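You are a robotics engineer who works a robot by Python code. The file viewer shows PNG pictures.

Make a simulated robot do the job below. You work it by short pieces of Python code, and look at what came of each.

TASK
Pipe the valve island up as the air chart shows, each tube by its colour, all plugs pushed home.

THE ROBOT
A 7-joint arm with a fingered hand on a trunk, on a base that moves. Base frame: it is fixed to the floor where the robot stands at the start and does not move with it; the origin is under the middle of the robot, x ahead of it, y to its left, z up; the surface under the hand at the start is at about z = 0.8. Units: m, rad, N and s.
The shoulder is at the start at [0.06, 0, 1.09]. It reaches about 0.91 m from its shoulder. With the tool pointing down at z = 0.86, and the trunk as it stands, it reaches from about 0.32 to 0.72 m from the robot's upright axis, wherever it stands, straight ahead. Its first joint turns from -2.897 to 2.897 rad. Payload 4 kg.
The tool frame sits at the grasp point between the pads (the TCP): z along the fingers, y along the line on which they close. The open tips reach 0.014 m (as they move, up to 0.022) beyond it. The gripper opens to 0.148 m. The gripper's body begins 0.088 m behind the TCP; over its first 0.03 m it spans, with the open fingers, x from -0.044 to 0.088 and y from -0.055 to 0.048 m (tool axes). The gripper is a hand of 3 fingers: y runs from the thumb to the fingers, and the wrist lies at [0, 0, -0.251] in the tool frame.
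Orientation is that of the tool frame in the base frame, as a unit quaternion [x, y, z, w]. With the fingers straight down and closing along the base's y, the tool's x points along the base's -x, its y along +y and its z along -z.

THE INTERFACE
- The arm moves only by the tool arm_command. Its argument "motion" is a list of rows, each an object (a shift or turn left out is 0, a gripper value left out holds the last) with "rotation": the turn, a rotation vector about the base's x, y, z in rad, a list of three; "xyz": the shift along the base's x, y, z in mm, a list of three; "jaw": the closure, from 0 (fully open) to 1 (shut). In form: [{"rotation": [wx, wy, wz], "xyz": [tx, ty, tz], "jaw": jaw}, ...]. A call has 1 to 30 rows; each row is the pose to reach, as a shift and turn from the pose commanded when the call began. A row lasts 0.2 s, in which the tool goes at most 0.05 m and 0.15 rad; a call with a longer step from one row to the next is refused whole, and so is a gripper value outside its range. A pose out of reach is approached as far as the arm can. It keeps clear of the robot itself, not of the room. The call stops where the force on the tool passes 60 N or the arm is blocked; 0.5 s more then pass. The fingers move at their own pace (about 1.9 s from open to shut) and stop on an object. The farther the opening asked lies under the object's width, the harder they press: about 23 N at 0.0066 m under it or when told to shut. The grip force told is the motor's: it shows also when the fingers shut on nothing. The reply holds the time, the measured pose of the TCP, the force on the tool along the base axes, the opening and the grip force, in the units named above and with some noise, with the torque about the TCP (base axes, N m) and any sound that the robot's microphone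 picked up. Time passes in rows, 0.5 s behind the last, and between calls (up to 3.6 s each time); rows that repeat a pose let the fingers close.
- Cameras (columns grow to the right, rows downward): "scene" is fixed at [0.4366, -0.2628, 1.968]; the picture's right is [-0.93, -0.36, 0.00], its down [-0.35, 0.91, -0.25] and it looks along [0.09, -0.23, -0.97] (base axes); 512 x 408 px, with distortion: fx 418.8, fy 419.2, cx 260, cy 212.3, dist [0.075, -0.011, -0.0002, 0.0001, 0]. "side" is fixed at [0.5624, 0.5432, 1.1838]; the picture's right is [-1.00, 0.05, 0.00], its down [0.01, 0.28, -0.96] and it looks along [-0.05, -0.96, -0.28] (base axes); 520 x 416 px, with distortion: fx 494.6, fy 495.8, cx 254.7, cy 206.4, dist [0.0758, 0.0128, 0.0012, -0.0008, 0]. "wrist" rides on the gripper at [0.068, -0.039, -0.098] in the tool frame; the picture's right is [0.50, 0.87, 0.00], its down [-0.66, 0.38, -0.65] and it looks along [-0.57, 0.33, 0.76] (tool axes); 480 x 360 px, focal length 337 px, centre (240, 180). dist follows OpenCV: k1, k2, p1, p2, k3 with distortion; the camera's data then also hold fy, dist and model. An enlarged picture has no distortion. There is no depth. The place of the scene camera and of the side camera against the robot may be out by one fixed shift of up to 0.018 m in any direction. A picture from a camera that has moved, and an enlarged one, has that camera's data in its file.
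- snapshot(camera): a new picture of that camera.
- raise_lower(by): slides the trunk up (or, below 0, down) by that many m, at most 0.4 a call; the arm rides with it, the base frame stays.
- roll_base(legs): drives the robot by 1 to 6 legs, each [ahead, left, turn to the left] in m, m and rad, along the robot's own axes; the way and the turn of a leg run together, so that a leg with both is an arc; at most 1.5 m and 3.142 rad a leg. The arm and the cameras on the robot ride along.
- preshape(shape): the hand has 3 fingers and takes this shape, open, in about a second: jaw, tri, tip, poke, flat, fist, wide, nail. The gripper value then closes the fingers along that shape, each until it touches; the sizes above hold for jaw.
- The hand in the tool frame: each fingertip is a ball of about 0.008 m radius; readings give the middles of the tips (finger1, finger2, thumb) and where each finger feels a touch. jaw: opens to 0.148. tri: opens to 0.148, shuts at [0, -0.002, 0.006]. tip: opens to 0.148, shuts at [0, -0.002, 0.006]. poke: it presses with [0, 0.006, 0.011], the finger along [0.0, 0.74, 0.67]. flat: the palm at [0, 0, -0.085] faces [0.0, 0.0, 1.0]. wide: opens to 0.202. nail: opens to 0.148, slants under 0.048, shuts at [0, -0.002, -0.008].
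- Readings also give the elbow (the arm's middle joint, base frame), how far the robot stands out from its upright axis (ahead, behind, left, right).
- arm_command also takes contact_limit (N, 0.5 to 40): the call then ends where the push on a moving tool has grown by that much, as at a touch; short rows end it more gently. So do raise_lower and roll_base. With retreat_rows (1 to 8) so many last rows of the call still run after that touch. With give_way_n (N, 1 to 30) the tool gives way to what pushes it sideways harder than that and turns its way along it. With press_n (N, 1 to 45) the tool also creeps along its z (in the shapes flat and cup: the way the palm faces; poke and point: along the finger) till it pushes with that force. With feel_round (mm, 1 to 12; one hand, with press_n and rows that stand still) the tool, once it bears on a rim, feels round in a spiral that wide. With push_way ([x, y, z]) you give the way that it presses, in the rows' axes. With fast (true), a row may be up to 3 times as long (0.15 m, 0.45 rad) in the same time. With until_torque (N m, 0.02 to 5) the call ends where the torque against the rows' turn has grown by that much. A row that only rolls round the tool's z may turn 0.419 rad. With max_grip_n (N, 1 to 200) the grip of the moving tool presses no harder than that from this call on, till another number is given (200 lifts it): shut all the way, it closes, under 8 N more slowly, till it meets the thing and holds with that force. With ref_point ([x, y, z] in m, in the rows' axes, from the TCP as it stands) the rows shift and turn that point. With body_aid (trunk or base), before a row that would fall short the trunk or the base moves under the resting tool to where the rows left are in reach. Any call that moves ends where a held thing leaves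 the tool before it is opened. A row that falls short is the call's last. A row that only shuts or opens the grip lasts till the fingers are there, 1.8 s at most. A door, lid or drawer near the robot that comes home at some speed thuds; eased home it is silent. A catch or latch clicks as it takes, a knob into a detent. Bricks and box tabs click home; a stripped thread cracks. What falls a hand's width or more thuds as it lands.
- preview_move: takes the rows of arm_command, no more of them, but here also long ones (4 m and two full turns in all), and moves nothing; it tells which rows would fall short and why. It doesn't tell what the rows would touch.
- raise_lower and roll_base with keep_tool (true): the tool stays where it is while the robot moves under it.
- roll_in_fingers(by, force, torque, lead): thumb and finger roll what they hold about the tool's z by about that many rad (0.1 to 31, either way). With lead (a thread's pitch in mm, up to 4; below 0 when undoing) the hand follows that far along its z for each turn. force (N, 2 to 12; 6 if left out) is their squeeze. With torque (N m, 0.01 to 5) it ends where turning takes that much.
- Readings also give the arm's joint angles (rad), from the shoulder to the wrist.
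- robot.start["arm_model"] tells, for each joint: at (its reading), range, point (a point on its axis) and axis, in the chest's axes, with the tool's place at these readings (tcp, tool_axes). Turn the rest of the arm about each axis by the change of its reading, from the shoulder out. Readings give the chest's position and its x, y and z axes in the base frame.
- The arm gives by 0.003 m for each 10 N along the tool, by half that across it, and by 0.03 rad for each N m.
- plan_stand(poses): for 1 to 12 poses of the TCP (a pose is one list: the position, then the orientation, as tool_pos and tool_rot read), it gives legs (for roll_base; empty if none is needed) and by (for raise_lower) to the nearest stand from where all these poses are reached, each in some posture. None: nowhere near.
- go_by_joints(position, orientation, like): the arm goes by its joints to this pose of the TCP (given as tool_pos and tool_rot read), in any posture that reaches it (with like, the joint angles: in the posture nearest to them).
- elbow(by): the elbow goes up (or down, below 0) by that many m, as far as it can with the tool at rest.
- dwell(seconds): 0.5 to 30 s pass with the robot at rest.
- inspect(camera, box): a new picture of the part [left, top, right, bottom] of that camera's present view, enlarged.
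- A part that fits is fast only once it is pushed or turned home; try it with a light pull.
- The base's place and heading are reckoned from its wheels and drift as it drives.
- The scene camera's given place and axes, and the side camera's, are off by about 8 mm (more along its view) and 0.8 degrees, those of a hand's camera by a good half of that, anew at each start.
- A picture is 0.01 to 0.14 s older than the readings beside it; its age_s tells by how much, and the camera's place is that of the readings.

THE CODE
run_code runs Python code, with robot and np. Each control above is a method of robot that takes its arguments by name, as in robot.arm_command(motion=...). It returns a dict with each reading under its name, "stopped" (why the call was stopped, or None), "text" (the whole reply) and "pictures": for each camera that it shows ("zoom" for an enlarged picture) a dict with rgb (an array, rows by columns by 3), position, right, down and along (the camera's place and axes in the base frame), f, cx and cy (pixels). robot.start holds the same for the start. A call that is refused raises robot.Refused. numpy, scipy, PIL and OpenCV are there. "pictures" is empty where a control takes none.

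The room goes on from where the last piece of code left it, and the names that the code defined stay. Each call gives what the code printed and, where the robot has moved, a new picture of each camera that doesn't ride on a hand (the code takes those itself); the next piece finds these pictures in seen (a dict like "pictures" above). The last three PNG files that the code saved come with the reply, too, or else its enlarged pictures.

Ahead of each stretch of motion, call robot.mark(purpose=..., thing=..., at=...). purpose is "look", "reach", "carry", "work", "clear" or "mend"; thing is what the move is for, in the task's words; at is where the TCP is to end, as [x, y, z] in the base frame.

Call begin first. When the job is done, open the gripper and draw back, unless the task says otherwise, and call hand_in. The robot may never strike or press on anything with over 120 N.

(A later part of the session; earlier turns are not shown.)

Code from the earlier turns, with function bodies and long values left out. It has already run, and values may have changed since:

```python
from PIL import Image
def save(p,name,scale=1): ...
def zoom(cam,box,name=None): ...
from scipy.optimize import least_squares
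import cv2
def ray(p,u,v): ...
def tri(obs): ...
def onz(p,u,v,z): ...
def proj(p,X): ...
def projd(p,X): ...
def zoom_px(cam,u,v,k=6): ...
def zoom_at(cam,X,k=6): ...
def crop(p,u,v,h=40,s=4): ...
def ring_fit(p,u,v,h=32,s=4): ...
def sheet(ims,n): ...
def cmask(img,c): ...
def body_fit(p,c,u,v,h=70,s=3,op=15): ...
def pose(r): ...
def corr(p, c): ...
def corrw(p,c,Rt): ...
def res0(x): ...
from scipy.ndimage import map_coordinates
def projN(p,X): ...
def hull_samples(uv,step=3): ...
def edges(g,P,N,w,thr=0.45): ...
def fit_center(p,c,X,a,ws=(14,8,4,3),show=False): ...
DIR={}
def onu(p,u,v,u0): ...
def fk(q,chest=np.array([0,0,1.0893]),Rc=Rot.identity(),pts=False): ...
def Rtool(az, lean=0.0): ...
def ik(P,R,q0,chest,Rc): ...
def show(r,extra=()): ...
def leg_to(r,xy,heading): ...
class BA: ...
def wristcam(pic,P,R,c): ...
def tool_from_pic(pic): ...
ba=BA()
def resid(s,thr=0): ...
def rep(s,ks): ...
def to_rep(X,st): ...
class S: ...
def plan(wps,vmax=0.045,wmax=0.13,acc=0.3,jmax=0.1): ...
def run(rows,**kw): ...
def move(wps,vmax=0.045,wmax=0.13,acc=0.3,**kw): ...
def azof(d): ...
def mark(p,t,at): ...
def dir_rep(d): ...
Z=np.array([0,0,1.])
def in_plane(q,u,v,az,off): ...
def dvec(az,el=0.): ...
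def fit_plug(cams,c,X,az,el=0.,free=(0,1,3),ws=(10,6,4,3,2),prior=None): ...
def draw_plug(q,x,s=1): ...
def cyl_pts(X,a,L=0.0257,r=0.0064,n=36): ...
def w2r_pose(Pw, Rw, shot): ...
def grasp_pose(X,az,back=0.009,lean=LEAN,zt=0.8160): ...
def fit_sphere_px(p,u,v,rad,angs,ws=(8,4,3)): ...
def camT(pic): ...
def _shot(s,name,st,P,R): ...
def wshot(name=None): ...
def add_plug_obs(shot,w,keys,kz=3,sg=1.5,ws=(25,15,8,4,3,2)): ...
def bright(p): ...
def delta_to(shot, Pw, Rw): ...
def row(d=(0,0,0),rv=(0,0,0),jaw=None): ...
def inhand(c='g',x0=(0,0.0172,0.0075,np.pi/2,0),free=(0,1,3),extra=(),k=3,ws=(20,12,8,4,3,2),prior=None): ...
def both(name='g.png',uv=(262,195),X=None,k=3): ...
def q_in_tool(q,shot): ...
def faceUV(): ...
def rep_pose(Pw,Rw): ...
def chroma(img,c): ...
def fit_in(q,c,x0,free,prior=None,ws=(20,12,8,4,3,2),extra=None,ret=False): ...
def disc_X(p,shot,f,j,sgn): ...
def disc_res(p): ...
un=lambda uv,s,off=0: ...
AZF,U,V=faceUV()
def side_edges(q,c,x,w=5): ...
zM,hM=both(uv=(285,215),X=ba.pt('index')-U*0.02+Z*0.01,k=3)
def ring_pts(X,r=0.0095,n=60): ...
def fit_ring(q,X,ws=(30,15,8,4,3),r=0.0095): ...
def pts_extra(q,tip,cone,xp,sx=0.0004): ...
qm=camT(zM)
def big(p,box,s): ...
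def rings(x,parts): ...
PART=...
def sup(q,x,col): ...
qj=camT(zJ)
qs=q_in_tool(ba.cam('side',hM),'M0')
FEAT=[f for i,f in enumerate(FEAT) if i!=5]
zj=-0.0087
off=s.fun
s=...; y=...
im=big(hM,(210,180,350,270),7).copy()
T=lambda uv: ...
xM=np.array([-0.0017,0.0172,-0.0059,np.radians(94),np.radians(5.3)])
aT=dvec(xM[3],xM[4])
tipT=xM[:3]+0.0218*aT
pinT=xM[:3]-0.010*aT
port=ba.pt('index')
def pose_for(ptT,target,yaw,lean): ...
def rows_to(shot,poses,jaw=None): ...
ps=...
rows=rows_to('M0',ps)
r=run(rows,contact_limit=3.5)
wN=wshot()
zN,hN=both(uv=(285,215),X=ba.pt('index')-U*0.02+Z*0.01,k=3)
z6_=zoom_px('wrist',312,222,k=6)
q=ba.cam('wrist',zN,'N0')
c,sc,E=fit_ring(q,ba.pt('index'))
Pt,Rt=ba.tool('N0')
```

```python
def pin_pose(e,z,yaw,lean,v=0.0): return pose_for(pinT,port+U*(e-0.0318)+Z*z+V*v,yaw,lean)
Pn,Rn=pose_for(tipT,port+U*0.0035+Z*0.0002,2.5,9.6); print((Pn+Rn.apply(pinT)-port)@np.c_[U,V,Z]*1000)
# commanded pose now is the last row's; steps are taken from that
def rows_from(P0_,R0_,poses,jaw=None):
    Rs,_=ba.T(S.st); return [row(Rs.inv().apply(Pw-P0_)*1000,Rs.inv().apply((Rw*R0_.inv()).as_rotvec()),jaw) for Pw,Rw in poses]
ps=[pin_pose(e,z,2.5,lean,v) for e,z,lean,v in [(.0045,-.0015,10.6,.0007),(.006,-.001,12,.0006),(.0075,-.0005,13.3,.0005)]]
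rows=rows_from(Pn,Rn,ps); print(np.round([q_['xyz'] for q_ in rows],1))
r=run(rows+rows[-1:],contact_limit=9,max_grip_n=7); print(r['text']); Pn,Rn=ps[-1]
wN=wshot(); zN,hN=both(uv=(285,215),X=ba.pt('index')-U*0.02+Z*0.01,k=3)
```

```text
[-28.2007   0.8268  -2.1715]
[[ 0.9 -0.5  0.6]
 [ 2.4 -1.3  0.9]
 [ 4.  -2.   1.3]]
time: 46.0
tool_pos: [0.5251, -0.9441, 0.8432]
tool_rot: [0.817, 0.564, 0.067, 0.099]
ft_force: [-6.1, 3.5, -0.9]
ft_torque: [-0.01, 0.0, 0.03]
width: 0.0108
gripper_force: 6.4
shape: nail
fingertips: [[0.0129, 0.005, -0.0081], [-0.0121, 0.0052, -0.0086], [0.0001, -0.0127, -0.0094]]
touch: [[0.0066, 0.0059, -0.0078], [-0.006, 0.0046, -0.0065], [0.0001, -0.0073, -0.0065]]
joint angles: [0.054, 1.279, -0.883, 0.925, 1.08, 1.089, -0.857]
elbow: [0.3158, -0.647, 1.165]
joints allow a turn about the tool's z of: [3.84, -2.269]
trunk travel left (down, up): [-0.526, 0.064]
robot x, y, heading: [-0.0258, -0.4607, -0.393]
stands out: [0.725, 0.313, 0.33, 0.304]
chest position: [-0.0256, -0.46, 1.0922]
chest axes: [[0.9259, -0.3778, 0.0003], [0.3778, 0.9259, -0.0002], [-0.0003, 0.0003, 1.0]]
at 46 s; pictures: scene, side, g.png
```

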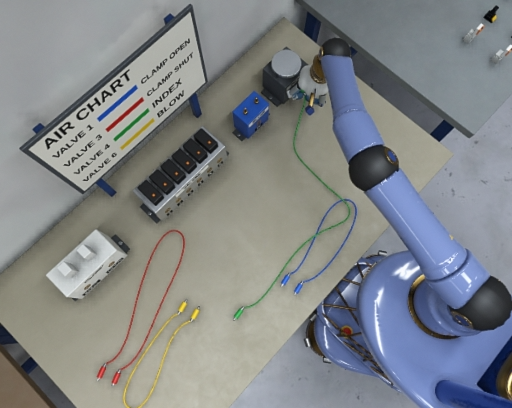

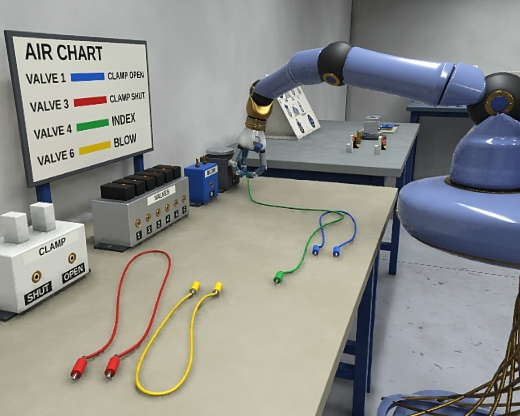

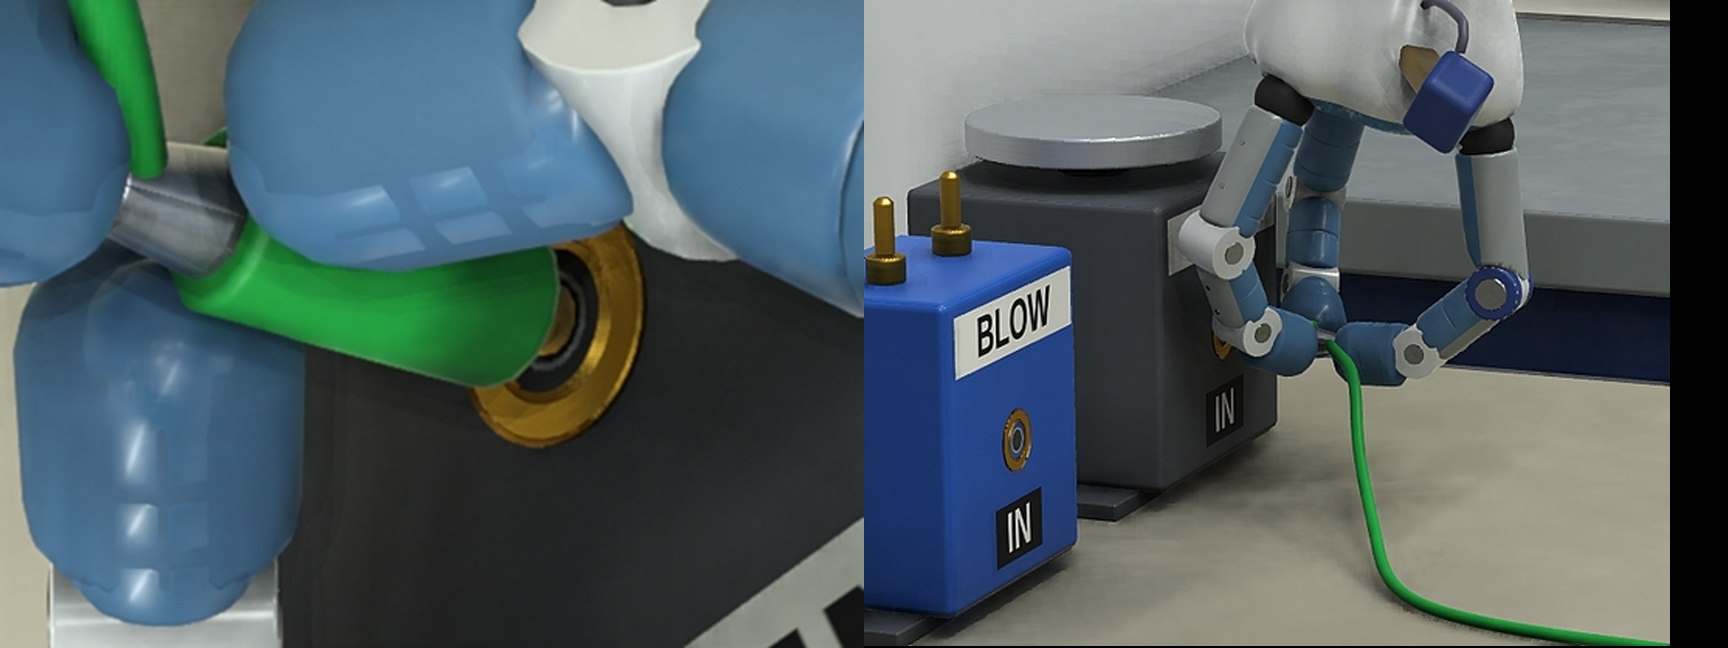

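```python
ps=[pin_pose(e,z,2.5,lean,v) for e,z,lean,v in [(.009,-.0003,14.6,.0005),(.0105,0,15.8,.0005),(.012,0,16.8,.0005),(.0135,0,17.5,.0005)]]
rows=rows_from(Pn,Rn,ps); print(np.round([q_['xyz'] for q_ in rows],1))
r=run(rows+rows[-1:],contact_limit=14,max_grip_n=14); print(r['text']); Pn,Rn=ps[-1]
wN=wshot(); zN,hN=both(uv=(275,205),X=ba.pt('index')-U*0.02+Z*0.01,k=3)
```

```text
[[ 1.6 -0.7  0.1]
 [ 3.1 -1.3  0.3]
 [ 4.6 -1.9  0.2]
 [ 6.1 -2.6  0.1]]
time: 47.5
tool_pos: [0.5295, -0.9476, 0.8437]
tool_rot: [0.814, 0.56, 0.084, 0.127]
ft_force: [-8.0, 5.0, -0.7]
ft_torque: [0.04, -0.02, -0.01]
width: 0.0109
gripper_force: 8.3
shape: nail
fingertips: [[0.0112, 0.0047, -0.008], [-0.0118, 0.0033, -0.0085], [0.0003, -0.0144, -0.0089]]
touch: [[0.0063, 0.0039, -0.0041], [-0.0063, 0.0043, -0.0044], [-0.0002, -0.0095, -0.0075]]
joint angles: [0.042, 1.246, -0.85, 1.011, 1.127, 1.002, -0.932]
elbow: [0.3167, -0.6444, 1.1756]
joints allow a turn about the tool's z of: [3.84, -2.793]
trunk travel left (down, up): [-0.526, 0.064]
robot x, y, heading: [-0.0257, -0.4608, -0.393]
stands out: [0.727, 0.313, 0.33, 0.305]
chest position: [-0.026, -0.4595, 1.0918]
chest axes: [[0.9259, -0.3777, 0.0006], [0.3777, 0.9259, 0.0], [-0.0005, 0.0002, 1.0]]
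at 48 s; pictures: scene, side, g.png
```

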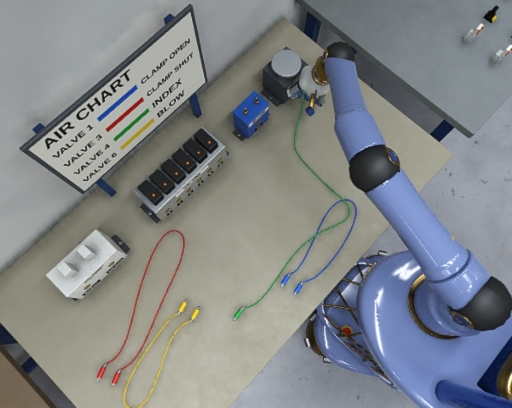

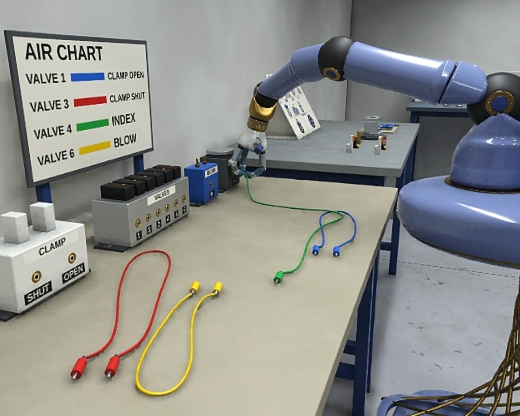

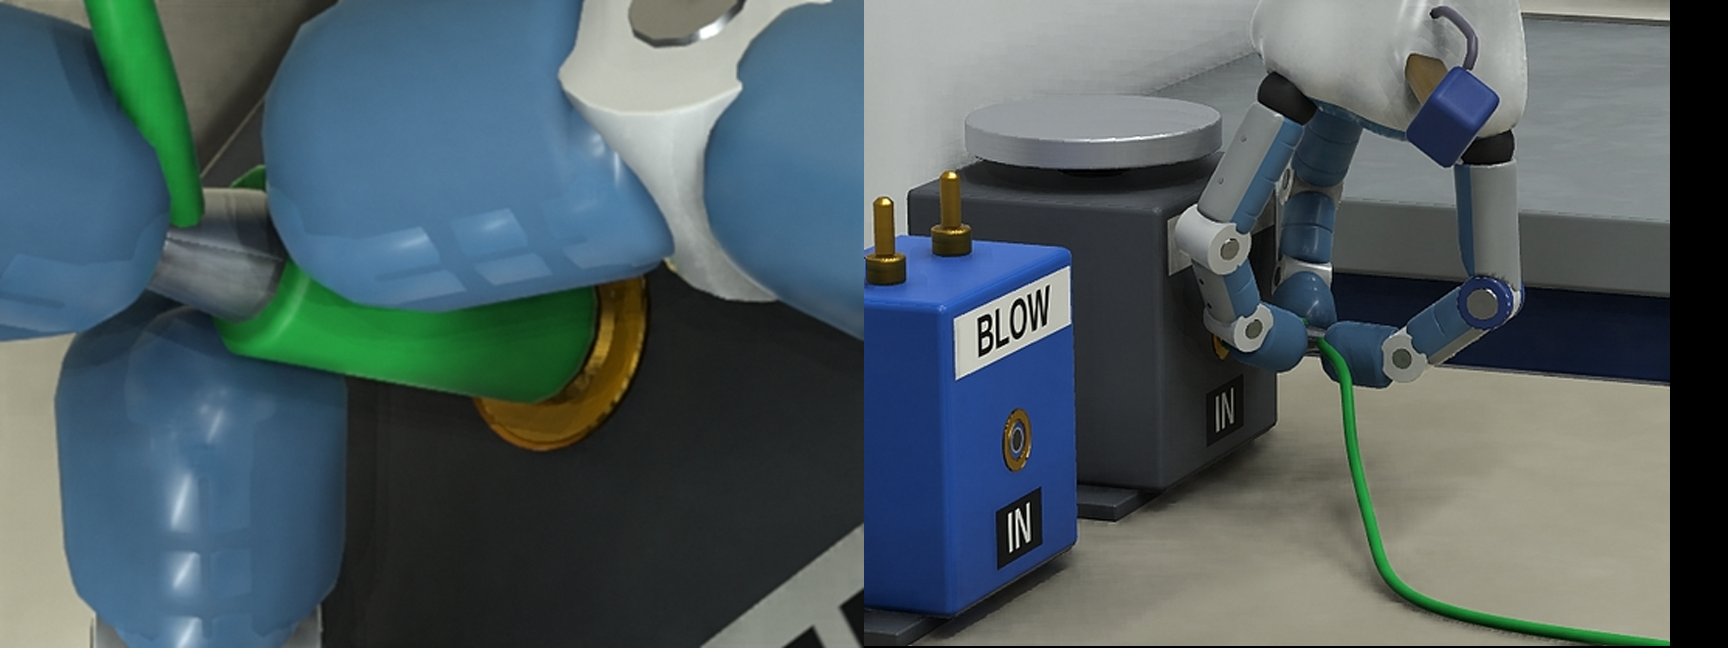

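```python
ba.shot('O0','A',*tool_from_pic(wN))
z6_=zoom_px('wrist',297,205,k=6); q=ba.cam('wrist',z6_,'O0'); c,sc,E=fit_ring(q,port,ws=(40,20,8,4,3)); print(c,proj(q,port),sc)
sh=c-proj(q,port); im=big(z6_,(0,0,480,360),2).copy()
for gap,col in ((0,(255,0,255)),(0.001,(0,255,255)),(0.002,(255,255,0))):
    uv=projN(q,rings(np.r_[port-U*(gap+0.013),AZF,0],PART['body']))+sh
    cv2.polylines(im,[cv2.convexHull(np.round(((uv+.5)*2-.5)*8).astype(np.int32))],True,col,1,cv2.LINE_AA,3)
for e in E: cv2.circle(im,(int(round(e[0]*2+.5)),int(round(e[1]*2+.5))),1,(0,255,255),-1)
Image.fromarray(im).save('g.png')
sL=zoom_at('scene',port-U*0.02); save(sL,'hC.png',2)
```

```text
[238.3396 174.3934] [246.3926 180.466 ] 1.0343607674740836
at 48 s; pictures: g.png, hC.png
```

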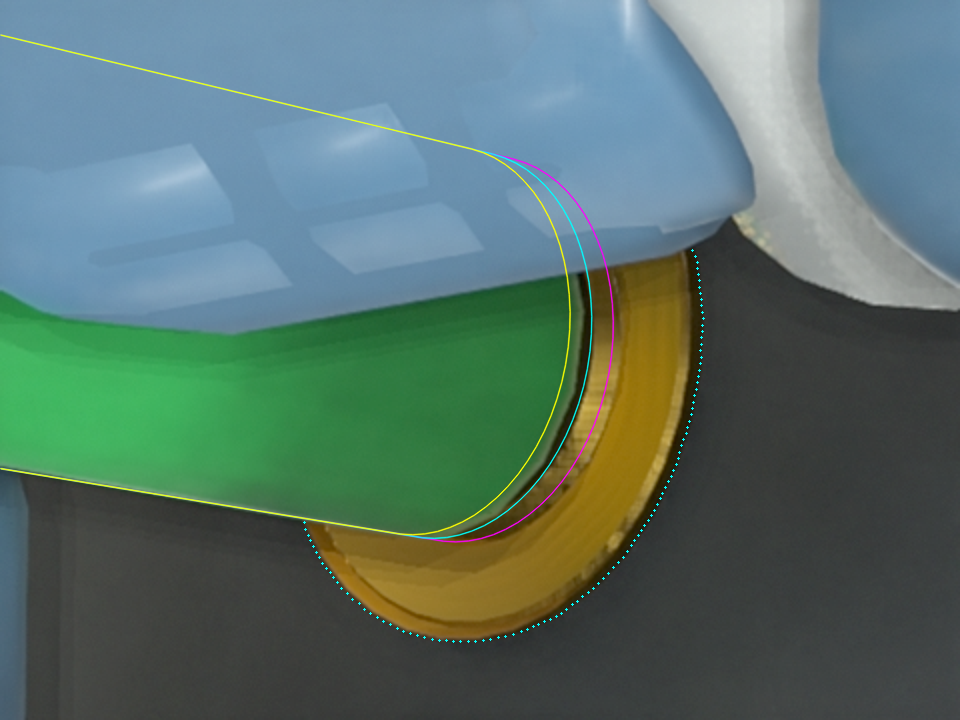

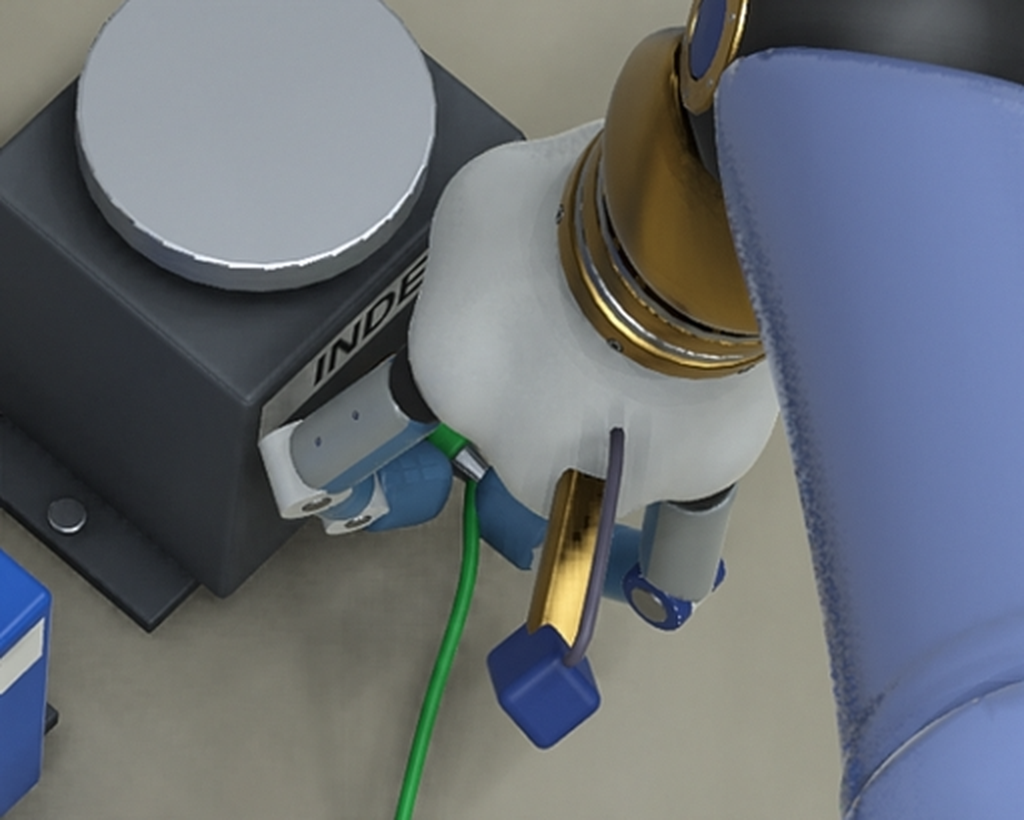

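```python
ps=[pin_pose(e,z,2.5,lean,v) for e,z,lean,v in [(.0143,-.0003,18.8,.0005),(.0152,-.0006,20,.0005),(.016,-.0008,21,.0005)]]
rows=rows_from(Pn,Rn,ps,jaw=1.0); print(np.round([q_['xyz'] for q_ in rows],1))
r=run(rows+rows[-1:],contact_limit=12,max_grip_n=14); print(r['text']); Pn,Rn=ps[-1]
def gap_view(portname,c_,name='g.png',shot=None):
    w=wshot(); nm=shot or 'G%d'%len(ba.shots); ba.shot(nm,S.st,*tool_from_pic(w)); X=ba.pt(portname)
    u,v=proj(ba.cam('wrist',w,nm),X); z=zoom_px('wrist',u-12,v-5,k=5); q=ba.cam('wrist',z,nm); c,sc,E=fit_ring(q,X,ws=(30,20,8,4,3)); sh=c-proj(q,X); print('ring',np.round(sh,1),round(sc,3))
    im=big(z,(0,0,480,360),2).copy()
    for gap,col in ((0,(255,0,255)),(0.001,(0,255,255)),(0.002,(255,255,255))):
        uv=projN(q,rings(np.r_[X-U*(gap+0.013),AZF,0],PART['body']))+sh
        cv2.polylines(im,[cv2.convexHull(np.round(((uv+.5)*2-.5)*8).astype(np.int32))],True,col,1,cv2.LINE_AA,3)
    for e in E: cv2.circle(im,(int(round(e[0]*2+.5)),int(round(e[1]*2+.5))),1,(0,255,255),-1)
    z2=zoom_px('wrist',262,200,k=2.4)
    Image.fromarray(sheet([im,big(z2,(0,0,480,360),2)],2)).save(name)
gap_view('index','g')
```

```text
[[ 0.9 -0.4 -0.4]
 [ 1.9 -0.8 -0.8]
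 [ 2.8 -1.2 -1.1]]
time: 48.5
tool_pos: [0.5308, -0.949, 0.8428]
tool_rot: [0.809, 0.559, 0.103, 0.151]
ft_force: [-11.2, 5.8, -0.3]
ft_torque: [0.02, -0.03, 0.03]
width: 0.0112
gripper_force: 14.2
shape: nail
fingertips: [[0.0112, 0.0047, -0.008], [-0.012, 0.0027, -0.0073], [-0.0005, -0.0137, -0.0099]]
touch: [[0.0059, 0.0041, -0.0052], [-0.0047, 0.0041, -0.0047], [0.0004, -0.0078, -0.0083]]
joint angles: [0.04, 1.213, -0.812, 1.086, 1.18, 0.929, -1.023]
elbow: [0.3175, -0.6433, 1.1881]
joints allow a turn about the tool's z of: [4.014, -2.094]
trunk travel left (down, up): [-0.526, 0.064]
robot x, y, heading: [-0.0258, -0.4607, -0.393]
stands out: [0.726, 0.313, 0.33, 0.304]
chest position: [-0.0263, -0.4594, 1.0918]
chest axes: [[0.9259, -0.3779, 0.0008], [0.3779, 0.9259, 0.0], [-0.0008, 0.0003, 1.0]]
heard: snap
ring [ 2.1 -0.3] 1.036
at 49 s; pictures: scene, side, g.png
```

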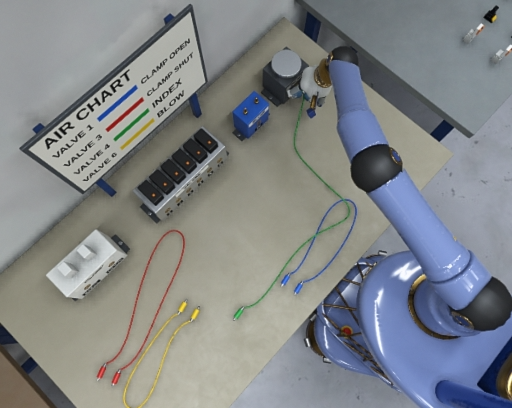

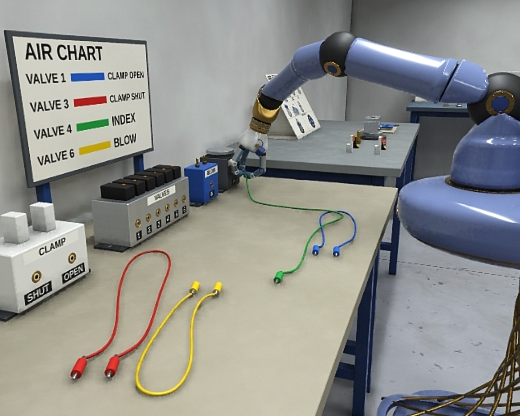

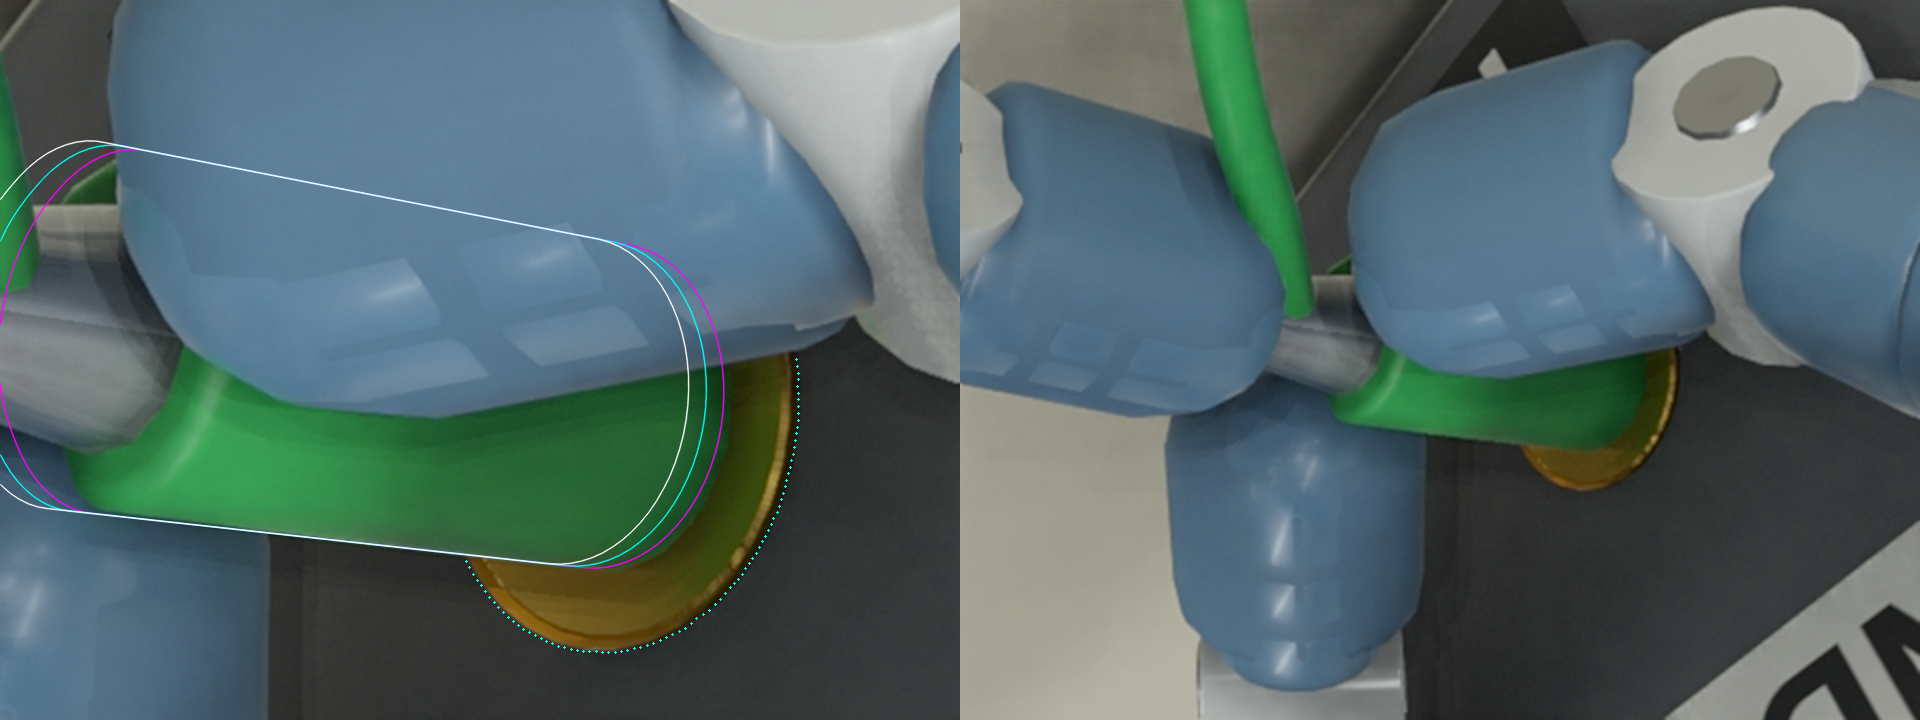

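```python
def edge_pts(q,c,uv,w,step=2,keep=None):
    g=cv2.GaussianBlur(cmask(q['rgb'],c),(0,0),0.7); P,N=hull_samples(uv,step); s_=np.arange(-w,w+.01,0.25); E=[];NN=[]; H,W=g.shape
    for p,n in zip(P,N):
        if not(3<p[0]<W-4 and 3<p[1]<H-4): continue
        if keep is not None and not keep(p,n): continue
        pr=map_coordinates(g,[p[1]+s_*n[1],p[0]+s_*n[0]],order=1,mode='nearest'); dv=-np.gradient(pr); i=np.argmax(dv*np.exp(-0.5*(s_/w)**2))
        if dv[i]<0.02: continue
        a_,b_=max(0,i-5),min(len(s_),i+6); ww=np.maximum(dv[a_:b_],0)**2; E.append(p+n*(s_[a_:b_]@ww/ww.sum())); NN.append(n)
    return np.array(E),np.array(NN)
def bodyparts(L,r_,ch): return [(-L/2+ch,r_),(-L/2,r_-ch),(L/2-ch,r_),(L/2,r_-ch)]
ims=[]
for o in ba.obs:
    if o[1]=='wrist' and o[0] in ('g2','y2','y1') and o[6] in ('B0','F0','C0','K0'):
        q=ba.cam('wrist',o[2],o[6]); y=np.r_[ba.pt(o[0])[:2],azof(DIR[o[0]]),0.0245,0.0065]; zp_=ba.p['zplug'][0]
        mk=lambda y:rings(np.r_[y[:2],zp_,y[2],0],bodyparts(y[3],y[4],0.0005))
        for w in (8,5,3):
            ax=proj(q,np.r_[y[:2],zp_]+0.01*dvec(y[2]))-proj(q,np.r_[y[:2],zp_]); ax/=np.linalg.norm(ax)
            E,NN=edge_pts(q,o[0][0],projN(q,mk(y)),w,keep=lambda p,n:abs(n@ax)<0.85)
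            s=least_squares(lambda y:(E*NN).sum(1)-(projN(q,mk(y))@NN.T).max(0),y,loss='cauchy',f_scale=0.7,x_scale=[.001,.001,.03,.001,.001]); y=s.x
        print(o[0],o[6],np.round(y[3:]*1000,2),round(np.degrees(y[2]),1),round(np.median(abs(s.fun)),2))
        if o[6] in ('B0','F0') and o[0]!='y1':
            im=big(q,(0,0,480,360),2).copy(); x5=np.r_[y[:2],zp_,y[2],0]
            for parts in (bodyparts(y[3],y[4],0.0005),[(.012,.0025),(.0205,.0025),(.022,.0014)],[(-.012,.004),(-.022,.0027)]):
                cv2.polylines(im,[cv2.convexHull(np.round(((projN(q,rings(x5,parts))+.5)*2-.5)*8).astype(np.int32))],True,(255,0,255),1,cv2.LINE_AA,3)
            ims.append(im[100:620,150:850])
Image.fromarray(sheet(ims,2)).save('g.png')
```

```text
g2 B0 [26.16  6.31] 71.8 0.1
y1 B0 [26.06  6.24] -97.8 0.09
y2 B0 [26.18  6.22] -97.5 0.1
g2 C0 [26.54  6.3 ] 71.5 0.22
y1 C0 [26.3   6.21] -97.8 0.13
y2 C0 [26.16  6.27] -97.5 0.14
g2 F0 [26.33  6.37] 71.3 0.15
y1 F0 [26.28  6.2 ] -97.9 0.11
y2 F0 [26.11  6.27] -97.5 0.16
y1 K0 [26.31  6.21] -97.9 0.1
y2 K0 [26.14  6.26] -97.4 0.15
at 49 s; pictures: g.png
```

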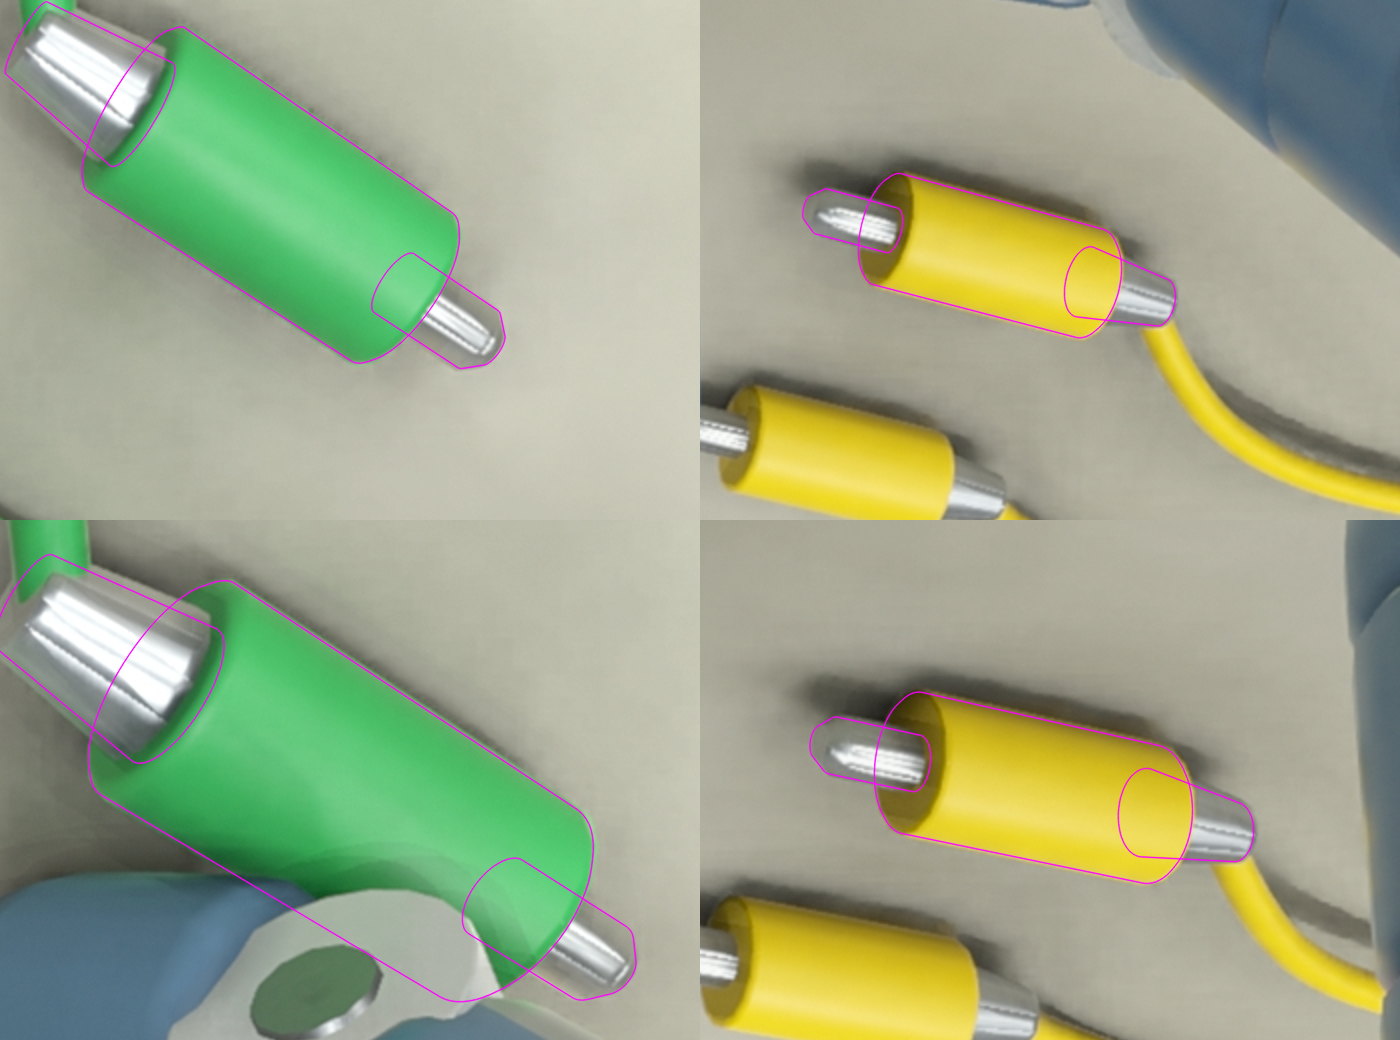

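```python
Ur=dir_rep(U); Vr=dir_rep(V)
mark('work','green tube plug in INDEX, light pull',S.P-Ur*0.005)
r=run([row(-Ur*2.5),row(-Ur*5.5)],max_grip_n=7); print(r['text'])
gap_view('index','g')
```

```text
time: 49.4
tool_pos: [0.5301, -0.9481, 0.8434]
tool_rot: [0.808, 0.56, 0.105, 0.152]
ft_force: [-3.7, 1.4, 0.5]
ft_torque: [0.0, 0.07, 0.02]
width: 0.0102
gripper_force: 7.6
shape: nail
fingertips: [[0.0117, 0.0048, -0.0079], [-0.0117, 0.005, -0.0079], [0.0009, -0.0126, -0.0106]]
touch: [[0.0065, 0.0046, -0.0055], [-0.006, 0.0048, -0.0049], [0.0002, -0.0062, -0.0082]]
joint angles: [0.038, 1.204, -0.806, 1.107, 1.183, 0.922, -1.037]
elbow: [0.3123, -0.6427, 1.1897]
joints allow a turn about the tool's z of: [4.014, -2.967]
trunk travel left (down, up): [-0.526, 0.064]
robot x, y, heading: [-0.0256, -0.4608, -0.393]
stands out: [0.725, 0.313, 0.33, 0.304]
chest position: [-0.0255, -0.4598, 1.0918]
chest axes: [[0.926, -0.3775, 0.0001], [0.3775, 0.926, 0.0001], [-0.0001, 0.0, 1.0]]
ring [ 1.7 -8.1] 1.046
at 49 s; pictures: scene, side, g.png
```

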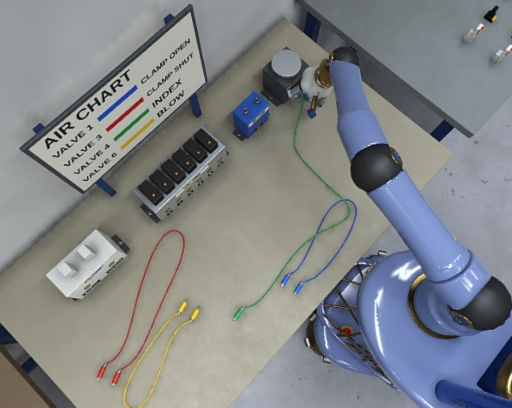

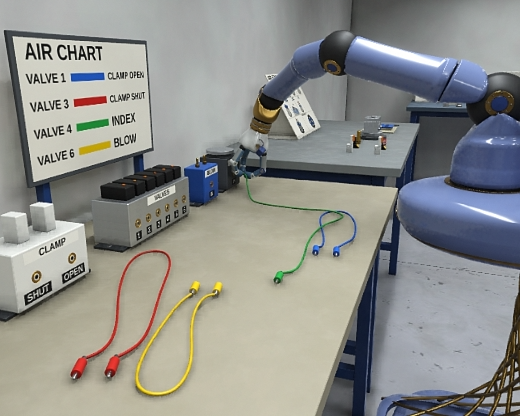

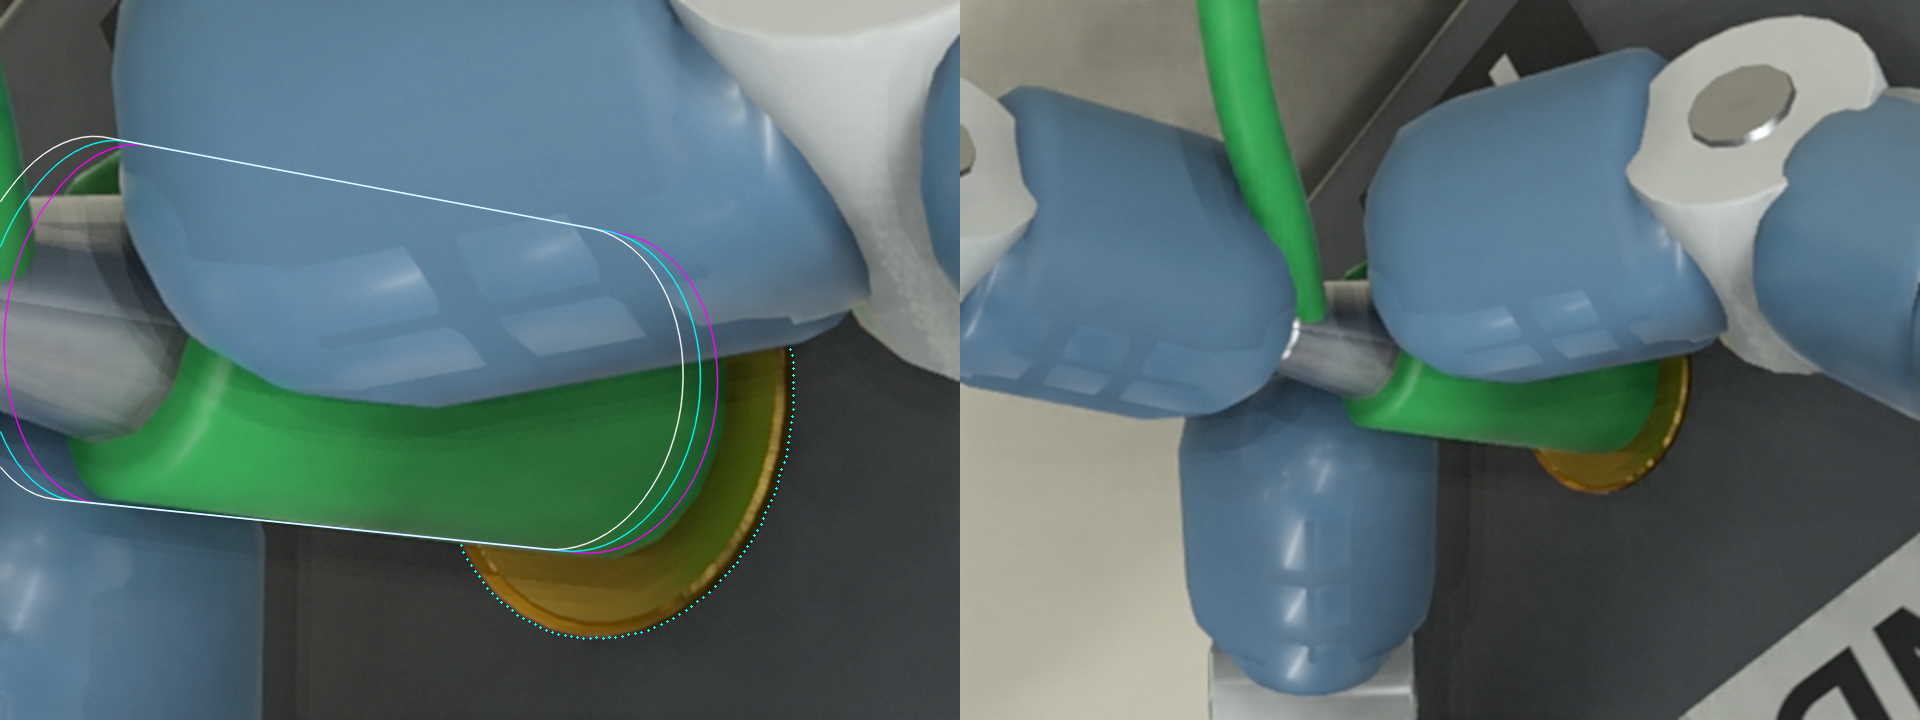

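```python
r=run([row(-Ur*2.2),row(-Ur*4.2)]); show(r,['touch'])
gap_view('index','g')
def cyl_pts(X,a,L=0.0262,r=0.00635,n=36):
    return rings(np.r_[X,azof(a),np.arcsin(a[2]/np.linalg.norm(a))],bodyparts(L,r,0.0005))
def fit_table(cams,c,X,az,ws=(12,6,3,2),keep=None):
    y=np.r_[X[:2],az]; zp_=ba.p['zplug'][0]; mk=lambda y:cyl_pts(np.r_[y[:2],zp_],dvec(y[2]))
    for w in ws:
        D=[]
        for q in cams:
            ax=proj(q,np.r_[y[:2],zp_]+0.01*dvec(y[2]))-proj(q,np.r_[y[:2],zp_]); ax/=np.linalg.norm(ax); rgb=np.asarray(q['rgb']).astype(float)
            E,NN=edge_pts(q,c,projN(q,mk(y)),w)
            if len(E)<5: continue
            o=np.clip(np.round(E+3*NN).astype(int),0,[rgb.shape[1]-1,rgb.shape[0]-1]); col=rgb[o[:,1],o[:,0]]
            ok=(col[:,2]-col[:,0])<0.10*col.mean(1)+3
            D.append((q,E[ok],NN[ok]))
        s=least_squares(lambda y:np.concatenate([(E*NN).sum(1)-(projN(q,mk(y))@NN.T).max(0) for q,E,NN in D]),y,loss='cauchy',f_scale=max(0.7,w/6),x_scale=[.001,.001,.03]); y=s.x
    x=np.r_[y[:2],zp_,y[2],0]; print('plug',np.round(x[:3],4),'moved',np.round((x[:2]-X[:2])*1000,1),'az',round(np.degrees(y[2]),1),'res',round(np.median(abs(s.fun)),2),len(s.fun))
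    return x
def scene_plug(c,X,az,ws=(25,12,6,3,2)):
    z=zoom_at('scene',X); q=ba.cam('scene',z); x=fit_table([q],c,X,az,ws); return x,q
g2,q=scene_plug('g',ba.pt('g2')-dvec(azof(DIR['g2'])-np.pi/2)*0.004,azof(DIR['g2']))
Image.fromarray(draw_plug(q,g2,2)).save('hC.png')
```

```text
time 50.1; stopped None; tool_pos [0.5278, -0.945, 0.8438]; ft_force [-0.3, -2.0, 0.4]; ft_torque [0.02, 0.03, 0.05]; width 0.0091; gripper_force 7.3; joint angles [0.033, 1.196, -0.803, 1.126, 1.185, 0.915, -1.049]; touch [[0.0064, 0.0075, -0.0064], [-0.0064, 0.0062, -0.0054], [-0.0001, -0.0042, -0.0067]]; 
ring [ 2. -2.] 1.044
plug [ 0.481  -0.2736  0.8079] moved [-0.3  0.5] az 72.0 res 0.22 134
at 50 s; pictures: scene, side, g.png, hC.png
```

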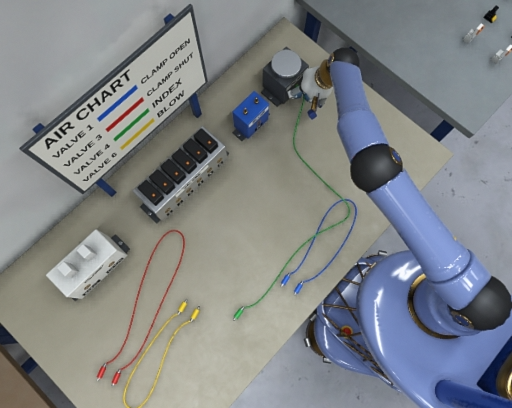

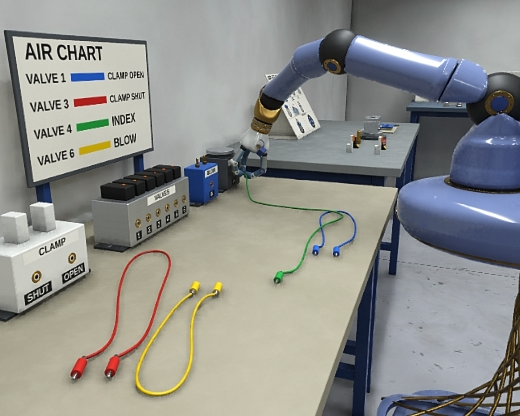

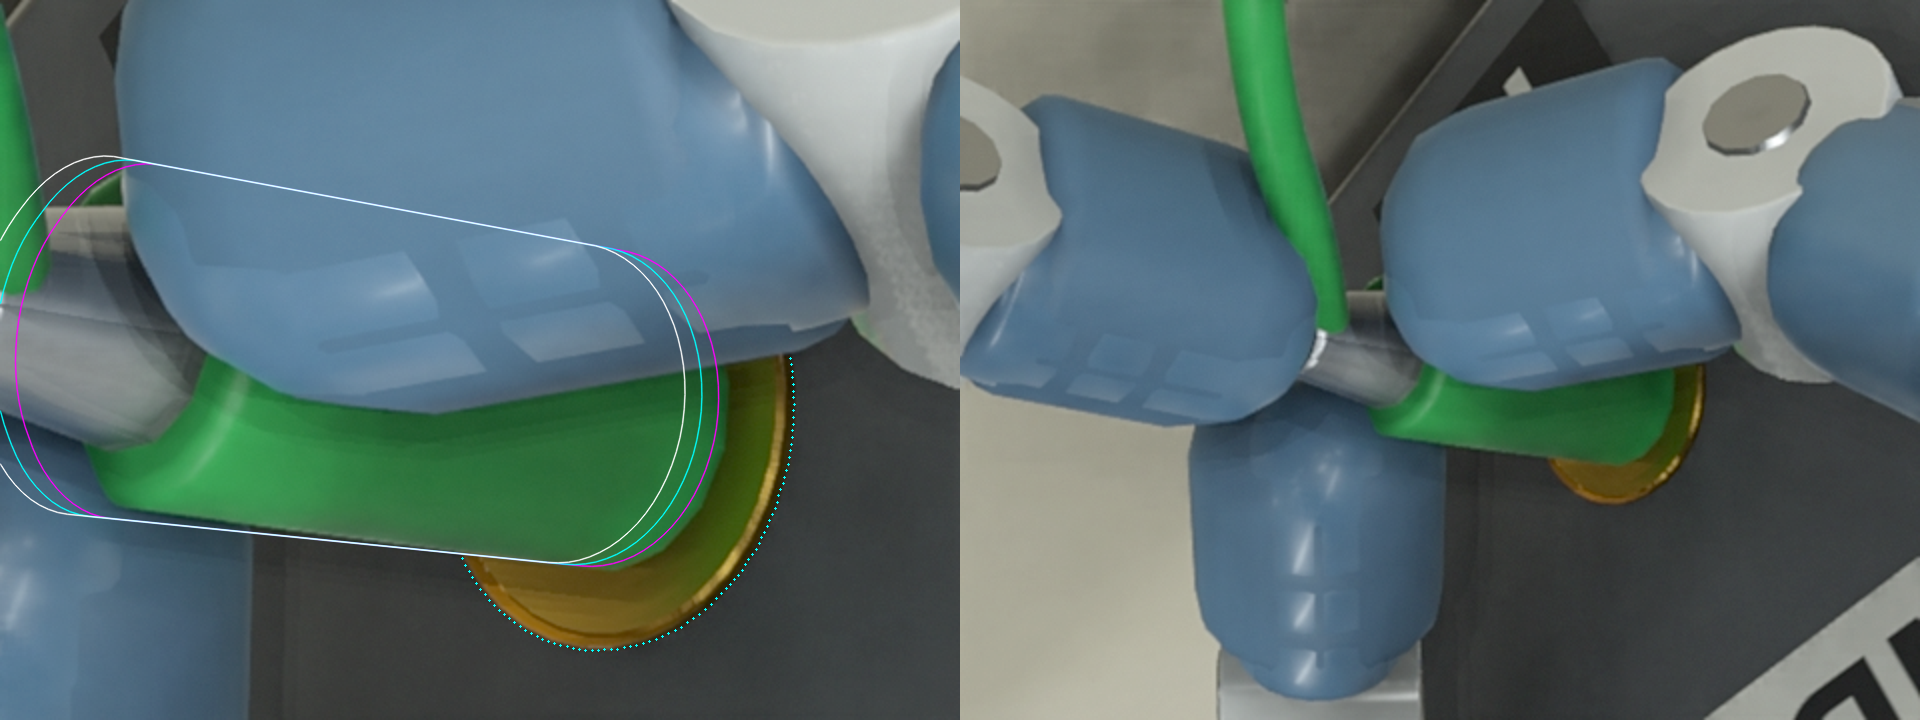

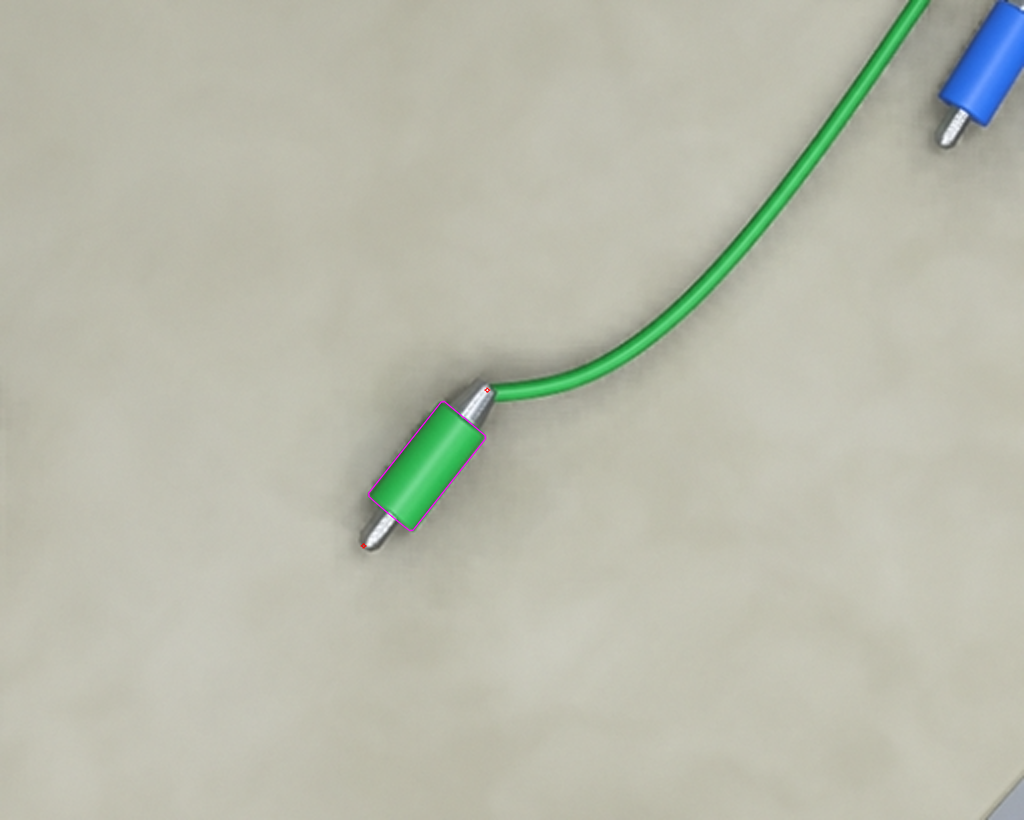

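```python
ZT=ba.p['zplug'][0]-0.0065
def pick_pose(x,h,y=0.016):
    Rw=Rtool(x[3]); Pw=x[:3]-dvec(x[3])*y; Pw[2]=ZT-0.0012+h; return Pw,Rw
def cmd_pose(Pw,Rw):
    P,R=rep_pose(Pw,Rw); return P-S.err,R
S.err=np.zeros(3)
def leave_rows(jaw=0.8):
    return [row(-dir_rep(U)*1.0,jaw=jaw-0.0)]
G,Rg=cmd_pose(*pick_pose(g2,0.003))
mark('clear','green tube plug in INDEX',S.P-Ur*0.02+Z*0.03)
wps=[(S.P-Ur*0.018+Z*0.03,S.R,0.8),([0.465,-0.64,0.915],Rtool(np.radians(25),np.radians(8)),0.8),(G+Z*0.045-dir_rep(dvec(g2[3]))*0.01,Rg,0.8),(G,Rg,0.8)]
j0=S.jaw; S.jaw=0.8; rows=[row(jaw=0.8)]+plan(wps,vmax=0.045,wmax=0.13,acc=0.25); S.jaw=j0
print(len(rows),G,robot.preview_move(motion=rows)['text'])
print(np.round([q_['xyz'] for q_ in rows]))
```

```text
21 [ 0.477  -0.3059  0.8032] every row is in reach
fingertips at the last pose, as now bent (base frame): [[0.465, -0.297, 0.811], [0.487, -0.305, 0.811], [0.471, -0.316, 0.813]]
[[  0.   0.   0.]
 [ -5.   1.   9.]
 [-15.   6.  28.]
 [-29.  30.  43.]
 [-40.  70.  53.]
 [-48. 112.  60.]
 [-54. 153.  64.]
 [-59. 194.  67.]
 [-62. 236.  70.]
 [-64. 279.  71.]
 [-65. 322.  71.]
 [-64. 365.  69.]
 [-64. 408.  66.]
 [-63. 450.  61.]
 [-62. 493.  55.]
 [-61. 535.  46.]
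 [-59. 576.  35.]
 [-57. 615.  17.]
 [-55. 633.  -9.]
 [-53. 637. -30.]
 [-53. 638. -40.]]
at 50 s; pictures: scene, side
```

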